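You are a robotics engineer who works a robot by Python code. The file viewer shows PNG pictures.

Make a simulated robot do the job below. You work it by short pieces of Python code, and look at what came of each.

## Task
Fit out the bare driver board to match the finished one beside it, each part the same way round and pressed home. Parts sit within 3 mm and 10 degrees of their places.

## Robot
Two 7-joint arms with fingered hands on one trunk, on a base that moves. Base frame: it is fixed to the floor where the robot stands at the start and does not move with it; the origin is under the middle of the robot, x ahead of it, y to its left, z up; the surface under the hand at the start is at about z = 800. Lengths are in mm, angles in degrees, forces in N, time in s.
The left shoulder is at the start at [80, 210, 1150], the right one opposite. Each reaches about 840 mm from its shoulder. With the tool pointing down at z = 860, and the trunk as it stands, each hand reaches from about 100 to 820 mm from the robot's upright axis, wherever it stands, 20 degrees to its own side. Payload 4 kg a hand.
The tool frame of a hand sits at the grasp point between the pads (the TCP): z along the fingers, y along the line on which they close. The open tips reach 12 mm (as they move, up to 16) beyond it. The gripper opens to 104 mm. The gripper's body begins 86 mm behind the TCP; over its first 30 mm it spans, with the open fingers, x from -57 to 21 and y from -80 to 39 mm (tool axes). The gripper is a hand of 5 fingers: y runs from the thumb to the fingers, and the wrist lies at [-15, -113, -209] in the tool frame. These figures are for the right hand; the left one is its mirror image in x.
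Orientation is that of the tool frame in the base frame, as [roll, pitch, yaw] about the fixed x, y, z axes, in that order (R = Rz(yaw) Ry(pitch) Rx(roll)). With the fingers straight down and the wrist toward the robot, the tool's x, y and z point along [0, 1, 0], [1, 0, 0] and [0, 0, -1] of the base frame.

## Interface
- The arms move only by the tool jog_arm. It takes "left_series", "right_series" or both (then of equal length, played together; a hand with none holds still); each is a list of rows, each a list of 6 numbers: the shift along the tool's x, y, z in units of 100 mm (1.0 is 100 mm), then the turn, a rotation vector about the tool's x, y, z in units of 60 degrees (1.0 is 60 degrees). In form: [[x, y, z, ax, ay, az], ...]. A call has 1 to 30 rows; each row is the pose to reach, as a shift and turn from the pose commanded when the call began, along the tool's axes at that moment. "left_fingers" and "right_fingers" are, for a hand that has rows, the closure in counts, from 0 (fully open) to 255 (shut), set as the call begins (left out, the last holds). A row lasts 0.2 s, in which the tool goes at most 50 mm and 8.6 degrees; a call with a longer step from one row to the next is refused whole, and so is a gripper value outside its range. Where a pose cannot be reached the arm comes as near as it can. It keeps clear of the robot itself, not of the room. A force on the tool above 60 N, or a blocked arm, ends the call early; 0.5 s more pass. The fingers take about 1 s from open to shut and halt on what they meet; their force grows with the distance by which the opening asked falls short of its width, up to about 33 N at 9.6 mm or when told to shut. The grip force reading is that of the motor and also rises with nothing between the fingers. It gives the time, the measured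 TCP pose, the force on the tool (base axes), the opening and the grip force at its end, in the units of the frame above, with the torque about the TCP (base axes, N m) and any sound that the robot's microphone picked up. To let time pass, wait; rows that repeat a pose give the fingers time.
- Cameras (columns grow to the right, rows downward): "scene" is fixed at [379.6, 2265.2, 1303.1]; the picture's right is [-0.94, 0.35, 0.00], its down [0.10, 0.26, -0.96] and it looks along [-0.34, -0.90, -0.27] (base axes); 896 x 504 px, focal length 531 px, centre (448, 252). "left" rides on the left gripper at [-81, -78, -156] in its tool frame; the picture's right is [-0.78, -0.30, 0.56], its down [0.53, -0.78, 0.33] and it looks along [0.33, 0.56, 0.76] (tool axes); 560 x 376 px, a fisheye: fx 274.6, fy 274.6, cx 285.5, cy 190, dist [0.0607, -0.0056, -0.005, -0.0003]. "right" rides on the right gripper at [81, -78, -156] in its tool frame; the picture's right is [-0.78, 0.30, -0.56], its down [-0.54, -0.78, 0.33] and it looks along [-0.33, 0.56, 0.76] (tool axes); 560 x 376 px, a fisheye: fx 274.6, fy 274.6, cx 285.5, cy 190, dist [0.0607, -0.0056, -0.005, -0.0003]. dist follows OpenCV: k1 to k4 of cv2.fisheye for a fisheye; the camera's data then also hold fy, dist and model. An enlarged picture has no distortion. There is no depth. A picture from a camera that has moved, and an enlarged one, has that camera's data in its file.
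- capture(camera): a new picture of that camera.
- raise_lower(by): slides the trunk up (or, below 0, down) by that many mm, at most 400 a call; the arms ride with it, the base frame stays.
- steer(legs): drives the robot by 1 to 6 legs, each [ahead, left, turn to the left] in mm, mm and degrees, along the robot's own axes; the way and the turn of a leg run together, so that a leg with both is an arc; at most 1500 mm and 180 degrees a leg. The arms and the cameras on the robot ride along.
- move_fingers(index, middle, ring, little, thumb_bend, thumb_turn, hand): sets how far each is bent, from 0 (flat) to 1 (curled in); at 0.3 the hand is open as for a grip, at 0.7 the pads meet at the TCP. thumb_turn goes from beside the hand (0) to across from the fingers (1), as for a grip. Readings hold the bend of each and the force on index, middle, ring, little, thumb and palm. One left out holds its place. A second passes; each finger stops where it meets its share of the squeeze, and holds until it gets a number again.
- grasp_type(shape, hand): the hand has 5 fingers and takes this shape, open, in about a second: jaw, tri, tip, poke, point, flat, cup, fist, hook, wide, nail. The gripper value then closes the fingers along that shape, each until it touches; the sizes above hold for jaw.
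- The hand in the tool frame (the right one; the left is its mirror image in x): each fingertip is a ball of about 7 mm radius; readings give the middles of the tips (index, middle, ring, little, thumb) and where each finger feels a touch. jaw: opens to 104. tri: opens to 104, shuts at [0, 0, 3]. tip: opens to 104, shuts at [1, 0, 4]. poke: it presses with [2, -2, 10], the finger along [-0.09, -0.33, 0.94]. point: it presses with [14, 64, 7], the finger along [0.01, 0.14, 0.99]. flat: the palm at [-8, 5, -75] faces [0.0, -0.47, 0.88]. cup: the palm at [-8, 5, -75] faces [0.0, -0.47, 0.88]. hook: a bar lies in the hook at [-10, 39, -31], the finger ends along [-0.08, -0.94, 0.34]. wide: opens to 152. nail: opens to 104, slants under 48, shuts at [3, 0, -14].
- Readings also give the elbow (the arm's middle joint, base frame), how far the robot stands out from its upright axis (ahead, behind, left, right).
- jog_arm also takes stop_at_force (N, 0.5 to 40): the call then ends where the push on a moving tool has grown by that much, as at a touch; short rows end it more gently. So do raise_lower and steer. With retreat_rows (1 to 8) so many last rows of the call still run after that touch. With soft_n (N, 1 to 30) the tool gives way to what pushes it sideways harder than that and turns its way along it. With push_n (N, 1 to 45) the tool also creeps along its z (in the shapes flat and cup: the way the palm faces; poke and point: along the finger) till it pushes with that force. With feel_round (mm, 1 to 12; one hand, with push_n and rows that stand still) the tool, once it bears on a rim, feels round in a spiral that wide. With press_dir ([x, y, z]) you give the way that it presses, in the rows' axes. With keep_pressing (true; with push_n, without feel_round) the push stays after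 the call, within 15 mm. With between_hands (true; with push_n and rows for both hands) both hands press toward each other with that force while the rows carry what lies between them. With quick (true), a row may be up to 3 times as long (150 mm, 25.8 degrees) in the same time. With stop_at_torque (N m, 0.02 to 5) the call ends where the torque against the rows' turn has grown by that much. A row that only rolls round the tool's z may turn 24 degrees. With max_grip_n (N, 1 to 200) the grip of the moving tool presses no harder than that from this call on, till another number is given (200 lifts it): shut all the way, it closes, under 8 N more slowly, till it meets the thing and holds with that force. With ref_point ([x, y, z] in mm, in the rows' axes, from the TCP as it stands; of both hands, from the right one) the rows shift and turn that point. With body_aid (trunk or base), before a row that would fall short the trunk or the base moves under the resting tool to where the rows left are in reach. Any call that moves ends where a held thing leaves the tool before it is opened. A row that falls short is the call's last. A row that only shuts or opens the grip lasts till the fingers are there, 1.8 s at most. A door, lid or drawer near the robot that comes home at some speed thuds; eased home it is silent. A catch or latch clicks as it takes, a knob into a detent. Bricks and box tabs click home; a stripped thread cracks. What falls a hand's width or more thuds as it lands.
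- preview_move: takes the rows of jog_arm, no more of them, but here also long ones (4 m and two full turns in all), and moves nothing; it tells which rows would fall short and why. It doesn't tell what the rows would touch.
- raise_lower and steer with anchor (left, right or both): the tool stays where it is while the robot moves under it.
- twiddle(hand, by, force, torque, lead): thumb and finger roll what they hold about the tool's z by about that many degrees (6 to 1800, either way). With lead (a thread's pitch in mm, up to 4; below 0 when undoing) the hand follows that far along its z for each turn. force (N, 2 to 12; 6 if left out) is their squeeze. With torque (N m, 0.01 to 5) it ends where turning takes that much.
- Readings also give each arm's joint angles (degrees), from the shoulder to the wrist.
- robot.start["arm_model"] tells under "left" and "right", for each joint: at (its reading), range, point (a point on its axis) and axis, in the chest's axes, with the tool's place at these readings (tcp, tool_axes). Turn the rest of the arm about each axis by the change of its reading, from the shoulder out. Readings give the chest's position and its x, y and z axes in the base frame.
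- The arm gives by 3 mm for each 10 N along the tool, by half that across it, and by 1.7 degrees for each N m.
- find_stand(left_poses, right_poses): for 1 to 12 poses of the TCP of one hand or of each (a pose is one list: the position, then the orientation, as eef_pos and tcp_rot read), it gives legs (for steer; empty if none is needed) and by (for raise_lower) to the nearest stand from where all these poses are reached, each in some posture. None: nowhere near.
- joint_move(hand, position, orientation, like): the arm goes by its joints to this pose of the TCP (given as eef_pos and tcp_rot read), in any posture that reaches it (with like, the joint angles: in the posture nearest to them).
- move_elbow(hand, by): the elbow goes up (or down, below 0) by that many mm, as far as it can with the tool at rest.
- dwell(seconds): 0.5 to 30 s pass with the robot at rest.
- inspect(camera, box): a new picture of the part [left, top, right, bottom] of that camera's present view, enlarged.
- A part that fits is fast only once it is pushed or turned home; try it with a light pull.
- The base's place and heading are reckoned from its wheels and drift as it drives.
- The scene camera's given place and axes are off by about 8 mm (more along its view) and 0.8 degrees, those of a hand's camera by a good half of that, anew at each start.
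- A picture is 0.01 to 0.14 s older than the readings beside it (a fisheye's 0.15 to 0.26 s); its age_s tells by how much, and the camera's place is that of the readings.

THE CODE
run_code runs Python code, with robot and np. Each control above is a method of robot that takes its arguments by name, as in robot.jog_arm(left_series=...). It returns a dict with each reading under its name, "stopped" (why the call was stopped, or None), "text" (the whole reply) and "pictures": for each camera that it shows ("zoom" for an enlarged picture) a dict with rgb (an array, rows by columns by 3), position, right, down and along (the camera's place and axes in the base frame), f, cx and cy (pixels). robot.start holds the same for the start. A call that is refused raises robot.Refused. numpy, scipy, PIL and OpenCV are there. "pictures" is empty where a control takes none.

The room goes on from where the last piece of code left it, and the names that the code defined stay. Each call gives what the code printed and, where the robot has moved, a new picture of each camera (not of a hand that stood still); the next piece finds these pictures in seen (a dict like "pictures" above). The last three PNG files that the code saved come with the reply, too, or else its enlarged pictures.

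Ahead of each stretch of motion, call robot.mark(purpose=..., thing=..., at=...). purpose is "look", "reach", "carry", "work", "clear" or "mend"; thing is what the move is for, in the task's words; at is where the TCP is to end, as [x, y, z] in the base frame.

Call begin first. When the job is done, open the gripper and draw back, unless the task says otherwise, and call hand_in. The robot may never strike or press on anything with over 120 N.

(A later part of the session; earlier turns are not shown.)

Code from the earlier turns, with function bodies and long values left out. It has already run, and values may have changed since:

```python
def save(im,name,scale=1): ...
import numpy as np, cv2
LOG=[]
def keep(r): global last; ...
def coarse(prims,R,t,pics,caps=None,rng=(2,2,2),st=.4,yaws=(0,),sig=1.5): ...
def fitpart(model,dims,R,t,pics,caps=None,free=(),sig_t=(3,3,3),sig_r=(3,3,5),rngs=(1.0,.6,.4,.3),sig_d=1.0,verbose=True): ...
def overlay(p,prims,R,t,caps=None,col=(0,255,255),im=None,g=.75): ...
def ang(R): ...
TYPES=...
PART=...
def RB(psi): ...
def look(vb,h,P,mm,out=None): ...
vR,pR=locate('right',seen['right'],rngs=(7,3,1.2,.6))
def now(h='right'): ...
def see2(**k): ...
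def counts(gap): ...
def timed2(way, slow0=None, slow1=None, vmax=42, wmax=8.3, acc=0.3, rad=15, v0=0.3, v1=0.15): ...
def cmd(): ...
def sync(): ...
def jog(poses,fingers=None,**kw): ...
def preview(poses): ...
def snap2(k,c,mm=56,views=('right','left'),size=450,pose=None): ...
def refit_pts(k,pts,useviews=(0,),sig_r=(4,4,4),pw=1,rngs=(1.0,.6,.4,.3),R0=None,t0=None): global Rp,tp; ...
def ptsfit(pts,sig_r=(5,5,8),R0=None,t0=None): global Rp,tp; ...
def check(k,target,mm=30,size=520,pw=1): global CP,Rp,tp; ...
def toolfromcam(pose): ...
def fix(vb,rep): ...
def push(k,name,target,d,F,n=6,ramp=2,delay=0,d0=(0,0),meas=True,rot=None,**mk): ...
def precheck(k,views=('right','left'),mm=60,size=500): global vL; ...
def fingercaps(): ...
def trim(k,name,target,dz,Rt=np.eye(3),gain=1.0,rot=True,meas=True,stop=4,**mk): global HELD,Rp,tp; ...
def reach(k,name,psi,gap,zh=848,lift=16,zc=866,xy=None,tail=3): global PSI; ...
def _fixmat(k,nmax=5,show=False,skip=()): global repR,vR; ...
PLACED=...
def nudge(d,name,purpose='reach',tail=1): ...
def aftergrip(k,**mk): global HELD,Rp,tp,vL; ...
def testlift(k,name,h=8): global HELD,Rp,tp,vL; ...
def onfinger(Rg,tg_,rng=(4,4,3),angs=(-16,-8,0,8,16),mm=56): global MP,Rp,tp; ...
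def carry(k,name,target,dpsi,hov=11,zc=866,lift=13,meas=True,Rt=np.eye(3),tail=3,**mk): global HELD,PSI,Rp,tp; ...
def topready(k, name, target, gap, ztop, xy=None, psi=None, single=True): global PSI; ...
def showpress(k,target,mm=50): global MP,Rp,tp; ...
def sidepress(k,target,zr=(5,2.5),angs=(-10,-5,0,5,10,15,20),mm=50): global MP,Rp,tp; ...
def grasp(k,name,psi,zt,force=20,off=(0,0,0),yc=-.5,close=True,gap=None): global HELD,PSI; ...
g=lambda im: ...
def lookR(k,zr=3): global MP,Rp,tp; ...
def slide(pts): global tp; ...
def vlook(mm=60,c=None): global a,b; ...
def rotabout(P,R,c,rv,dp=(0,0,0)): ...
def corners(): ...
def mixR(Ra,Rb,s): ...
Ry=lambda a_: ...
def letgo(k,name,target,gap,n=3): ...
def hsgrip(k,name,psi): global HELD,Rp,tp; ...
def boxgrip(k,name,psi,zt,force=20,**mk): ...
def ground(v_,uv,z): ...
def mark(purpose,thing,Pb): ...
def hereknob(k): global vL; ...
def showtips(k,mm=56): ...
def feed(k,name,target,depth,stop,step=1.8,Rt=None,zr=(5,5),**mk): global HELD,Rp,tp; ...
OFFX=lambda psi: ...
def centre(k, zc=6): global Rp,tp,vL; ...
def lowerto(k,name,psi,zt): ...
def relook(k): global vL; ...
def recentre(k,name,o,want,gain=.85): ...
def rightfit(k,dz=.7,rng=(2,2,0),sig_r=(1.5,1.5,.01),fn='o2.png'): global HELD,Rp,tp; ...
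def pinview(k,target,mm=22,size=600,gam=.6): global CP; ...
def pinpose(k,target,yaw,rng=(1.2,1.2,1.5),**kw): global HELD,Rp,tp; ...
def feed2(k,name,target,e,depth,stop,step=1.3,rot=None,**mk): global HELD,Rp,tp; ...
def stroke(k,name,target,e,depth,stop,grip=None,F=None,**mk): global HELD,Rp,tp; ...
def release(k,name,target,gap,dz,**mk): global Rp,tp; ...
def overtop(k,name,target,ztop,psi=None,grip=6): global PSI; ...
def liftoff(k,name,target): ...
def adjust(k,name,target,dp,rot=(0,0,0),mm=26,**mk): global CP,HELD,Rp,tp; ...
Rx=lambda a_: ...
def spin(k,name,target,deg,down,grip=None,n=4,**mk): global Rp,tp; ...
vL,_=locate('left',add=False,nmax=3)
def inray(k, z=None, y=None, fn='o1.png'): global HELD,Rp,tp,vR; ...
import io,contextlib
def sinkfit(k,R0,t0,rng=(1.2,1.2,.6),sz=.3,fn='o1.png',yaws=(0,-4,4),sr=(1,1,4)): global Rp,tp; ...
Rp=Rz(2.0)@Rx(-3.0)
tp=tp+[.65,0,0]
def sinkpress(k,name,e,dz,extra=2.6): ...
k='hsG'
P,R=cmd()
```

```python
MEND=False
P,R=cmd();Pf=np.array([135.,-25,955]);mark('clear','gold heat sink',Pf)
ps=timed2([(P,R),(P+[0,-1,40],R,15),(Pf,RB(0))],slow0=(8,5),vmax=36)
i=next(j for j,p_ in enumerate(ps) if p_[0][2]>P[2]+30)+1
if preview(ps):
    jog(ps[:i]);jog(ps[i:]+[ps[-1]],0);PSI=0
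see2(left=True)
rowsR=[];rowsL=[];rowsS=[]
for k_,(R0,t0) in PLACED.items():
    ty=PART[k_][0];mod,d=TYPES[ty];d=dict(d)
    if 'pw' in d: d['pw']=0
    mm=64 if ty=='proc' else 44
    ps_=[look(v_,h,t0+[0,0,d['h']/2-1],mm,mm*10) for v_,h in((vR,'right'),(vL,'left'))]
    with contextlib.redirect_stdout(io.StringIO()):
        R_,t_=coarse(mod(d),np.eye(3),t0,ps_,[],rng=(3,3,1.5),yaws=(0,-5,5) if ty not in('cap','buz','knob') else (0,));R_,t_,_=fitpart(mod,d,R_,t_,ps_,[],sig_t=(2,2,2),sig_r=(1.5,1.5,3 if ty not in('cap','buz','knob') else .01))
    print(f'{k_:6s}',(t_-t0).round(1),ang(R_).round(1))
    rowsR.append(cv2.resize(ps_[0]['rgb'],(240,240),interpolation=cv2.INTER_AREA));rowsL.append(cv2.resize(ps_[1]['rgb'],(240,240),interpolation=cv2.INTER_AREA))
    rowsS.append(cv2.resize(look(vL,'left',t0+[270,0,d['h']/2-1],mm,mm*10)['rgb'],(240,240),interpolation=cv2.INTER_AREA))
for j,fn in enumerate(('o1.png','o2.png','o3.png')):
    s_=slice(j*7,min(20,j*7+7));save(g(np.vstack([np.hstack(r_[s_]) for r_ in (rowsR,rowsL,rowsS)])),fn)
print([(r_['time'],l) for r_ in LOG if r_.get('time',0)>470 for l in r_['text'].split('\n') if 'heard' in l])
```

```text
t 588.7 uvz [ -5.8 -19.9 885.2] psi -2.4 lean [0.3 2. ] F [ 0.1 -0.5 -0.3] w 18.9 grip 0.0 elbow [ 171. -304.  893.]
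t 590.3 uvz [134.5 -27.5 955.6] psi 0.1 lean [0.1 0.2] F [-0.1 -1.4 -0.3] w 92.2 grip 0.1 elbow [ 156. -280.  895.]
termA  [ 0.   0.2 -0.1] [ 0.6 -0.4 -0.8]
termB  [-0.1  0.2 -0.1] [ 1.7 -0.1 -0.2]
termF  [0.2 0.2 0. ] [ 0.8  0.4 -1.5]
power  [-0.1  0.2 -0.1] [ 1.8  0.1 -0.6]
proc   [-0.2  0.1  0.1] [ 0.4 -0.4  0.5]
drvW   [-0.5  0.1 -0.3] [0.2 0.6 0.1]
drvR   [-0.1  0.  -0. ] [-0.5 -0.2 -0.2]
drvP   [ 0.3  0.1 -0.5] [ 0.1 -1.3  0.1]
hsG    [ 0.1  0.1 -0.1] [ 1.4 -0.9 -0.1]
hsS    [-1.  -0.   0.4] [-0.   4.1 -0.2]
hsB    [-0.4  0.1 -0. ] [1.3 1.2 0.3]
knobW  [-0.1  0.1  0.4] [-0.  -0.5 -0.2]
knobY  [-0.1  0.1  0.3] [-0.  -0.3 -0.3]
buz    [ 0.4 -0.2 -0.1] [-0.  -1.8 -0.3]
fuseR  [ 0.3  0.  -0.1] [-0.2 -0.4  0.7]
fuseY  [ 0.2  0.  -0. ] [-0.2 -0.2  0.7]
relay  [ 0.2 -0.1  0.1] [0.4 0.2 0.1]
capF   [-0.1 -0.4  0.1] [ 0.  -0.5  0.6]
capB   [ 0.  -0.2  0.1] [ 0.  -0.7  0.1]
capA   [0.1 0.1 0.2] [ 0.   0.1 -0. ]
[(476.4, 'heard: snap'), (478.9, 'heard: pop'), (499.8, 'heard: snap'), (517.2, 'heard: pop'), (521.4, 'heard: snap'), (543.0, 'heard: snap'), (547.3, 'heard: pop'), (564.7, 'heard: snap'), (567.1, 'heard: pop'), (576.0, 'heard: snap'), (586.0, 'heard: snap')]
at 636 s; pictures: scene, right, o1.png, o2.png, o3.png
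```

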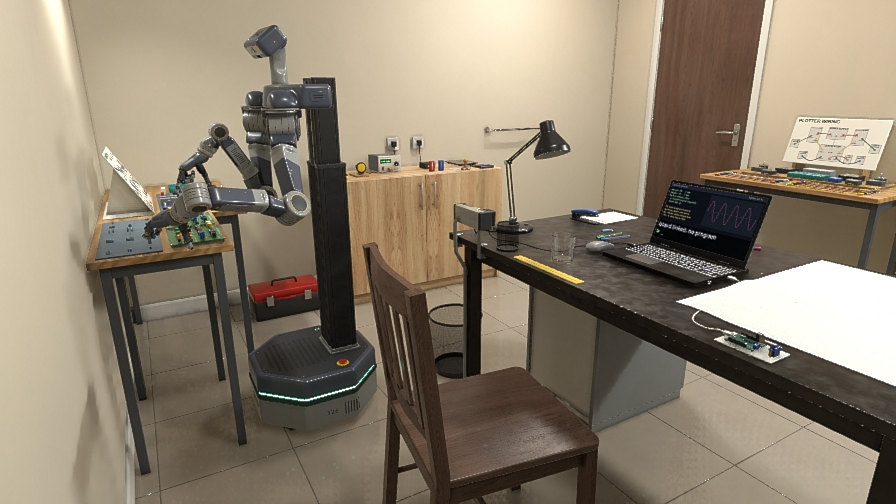

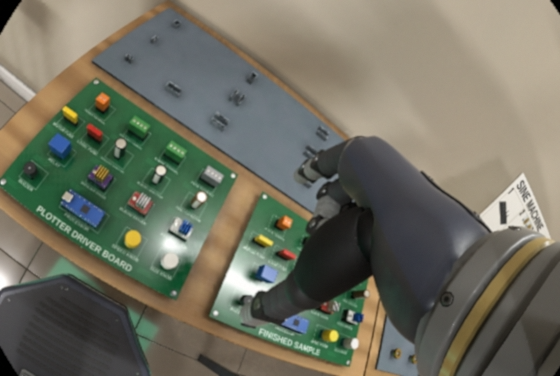

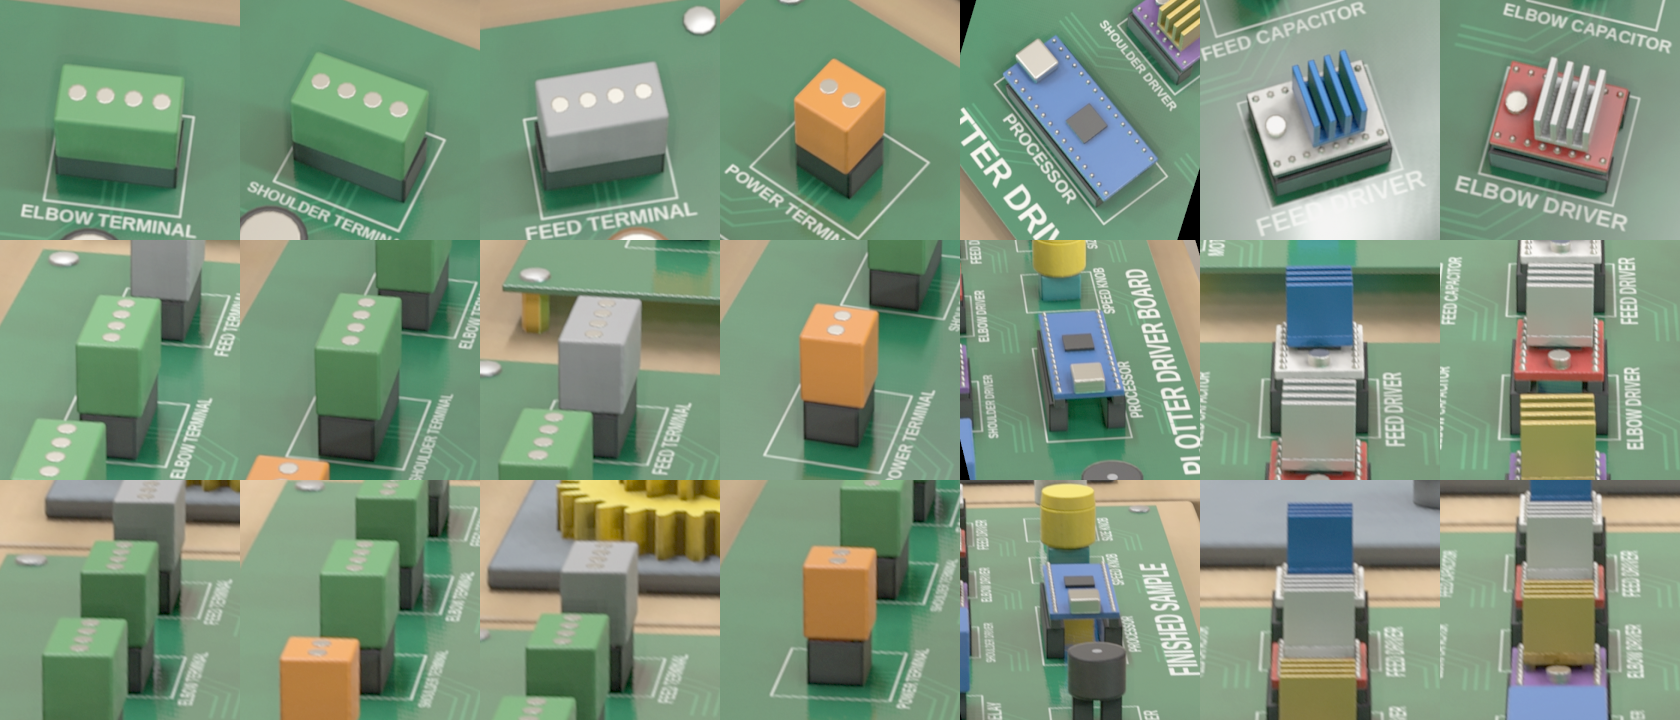

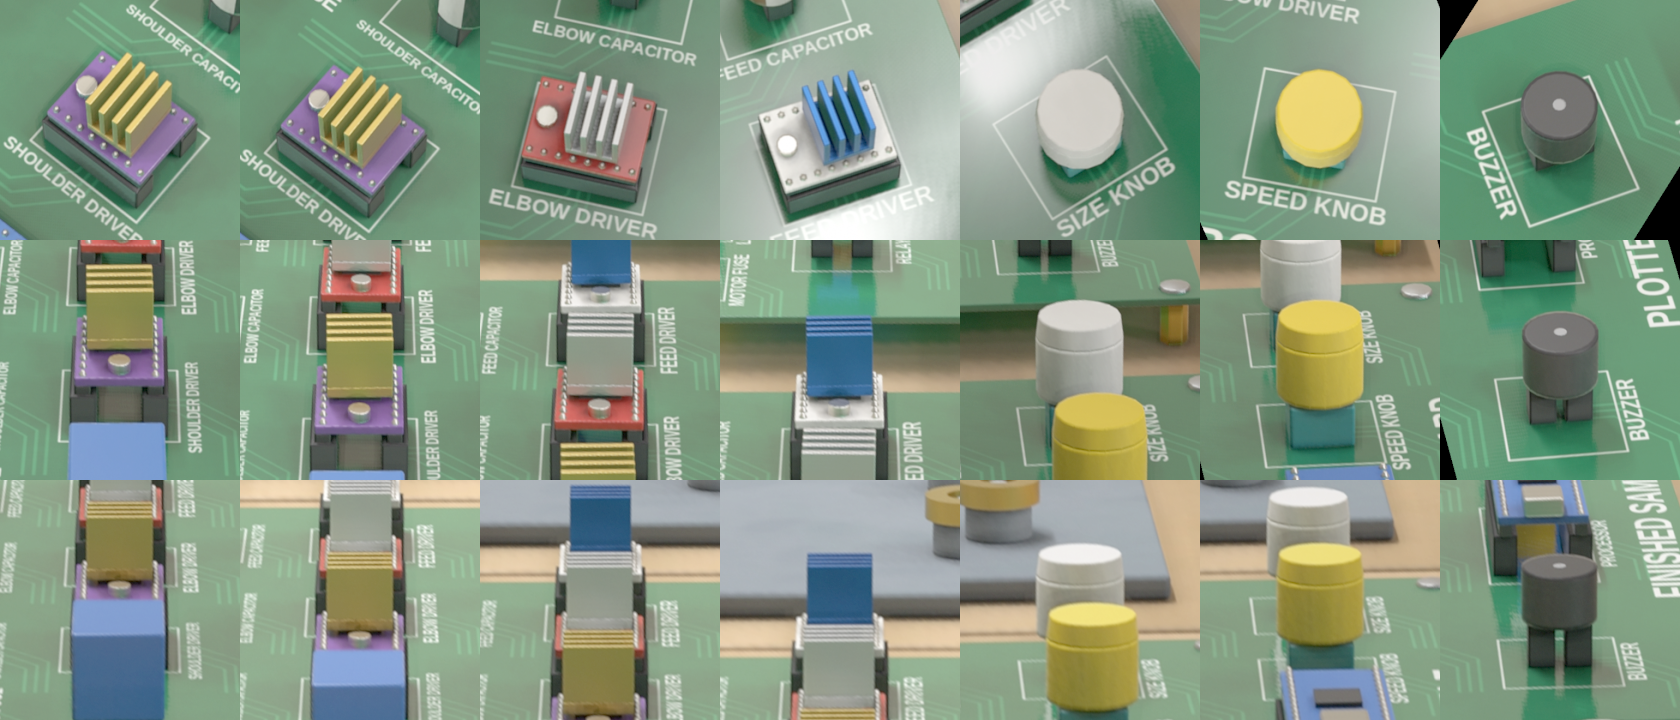

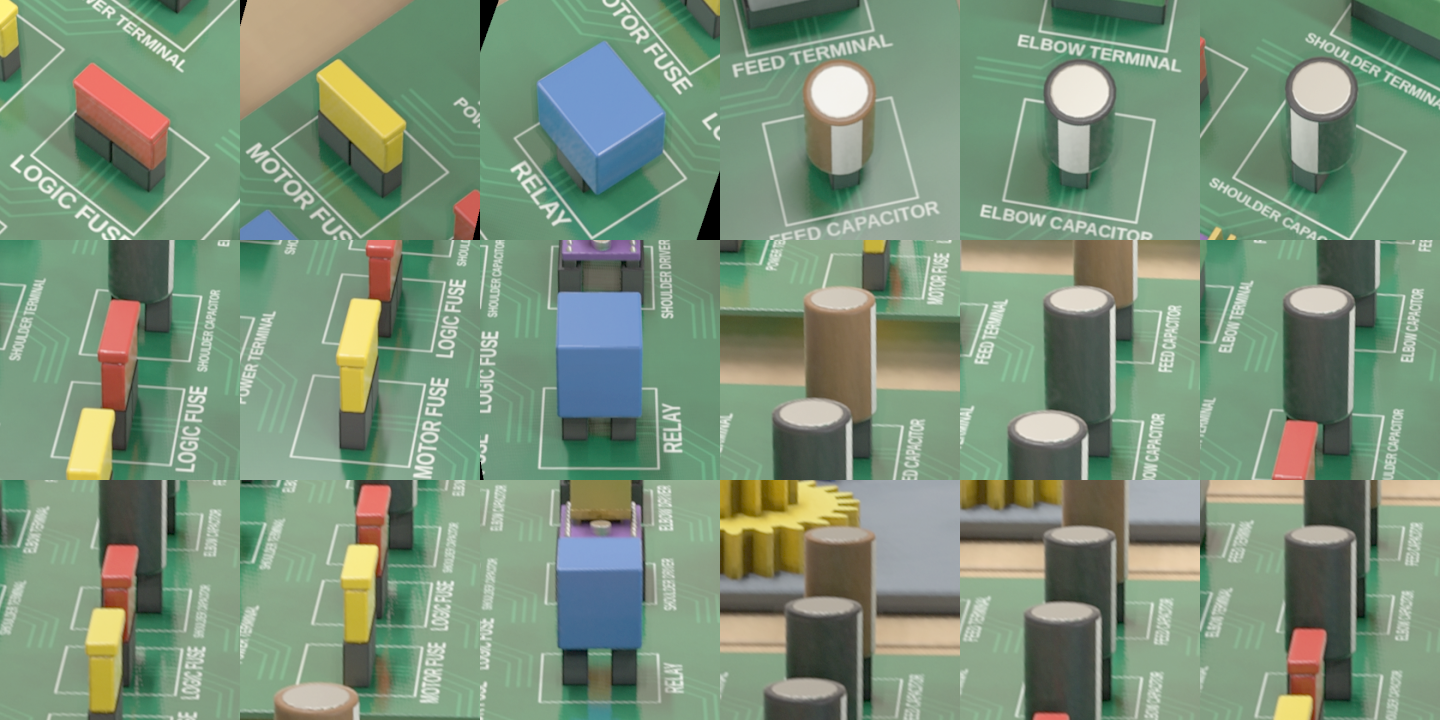

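```python
mod,d=TYPES['hs'];t0=PLACED['hsS'][1]
ims=[]
for v_,h in((vR,'right'),(vL,'left')):
    p_=look(v_,h,t0+[0,0,3],28,560);ims+= [p_['rgb'],overlay(p_,mod(d),np.eye(3),t0,[])]
save(np.vstack([np.hstack(ims[:2]),np.hstack(ims[2:])]),'o1.png')
print(last['right_gripper_width'],last['left_gripper_width'],now()[0].round(0))
```

```text
92.2 104.0 [135. -27. 955.]
at 638 s; pictures: o1.png
```

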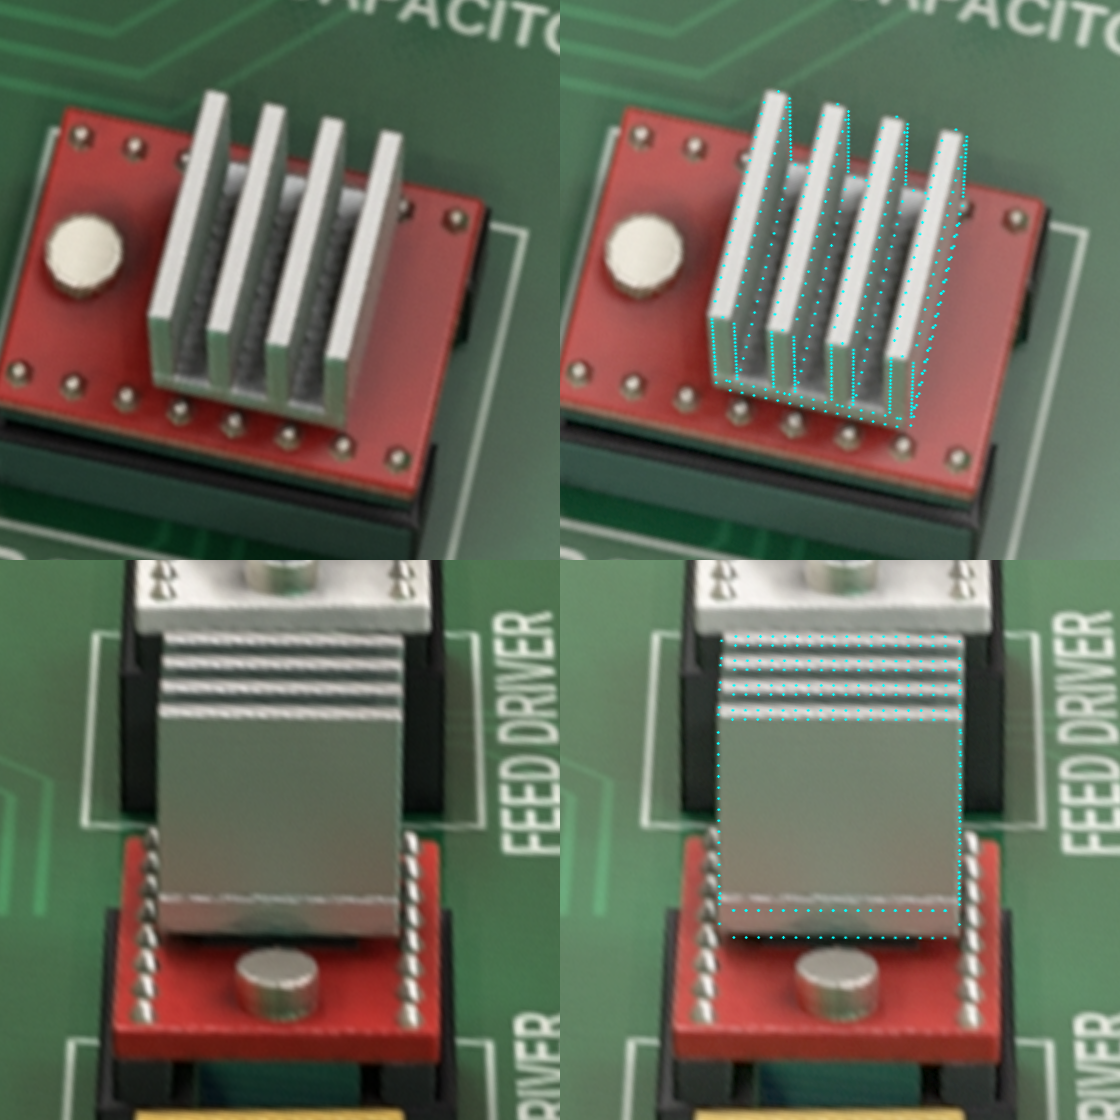

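Request:
hand_in()

```text
Handed in.
```

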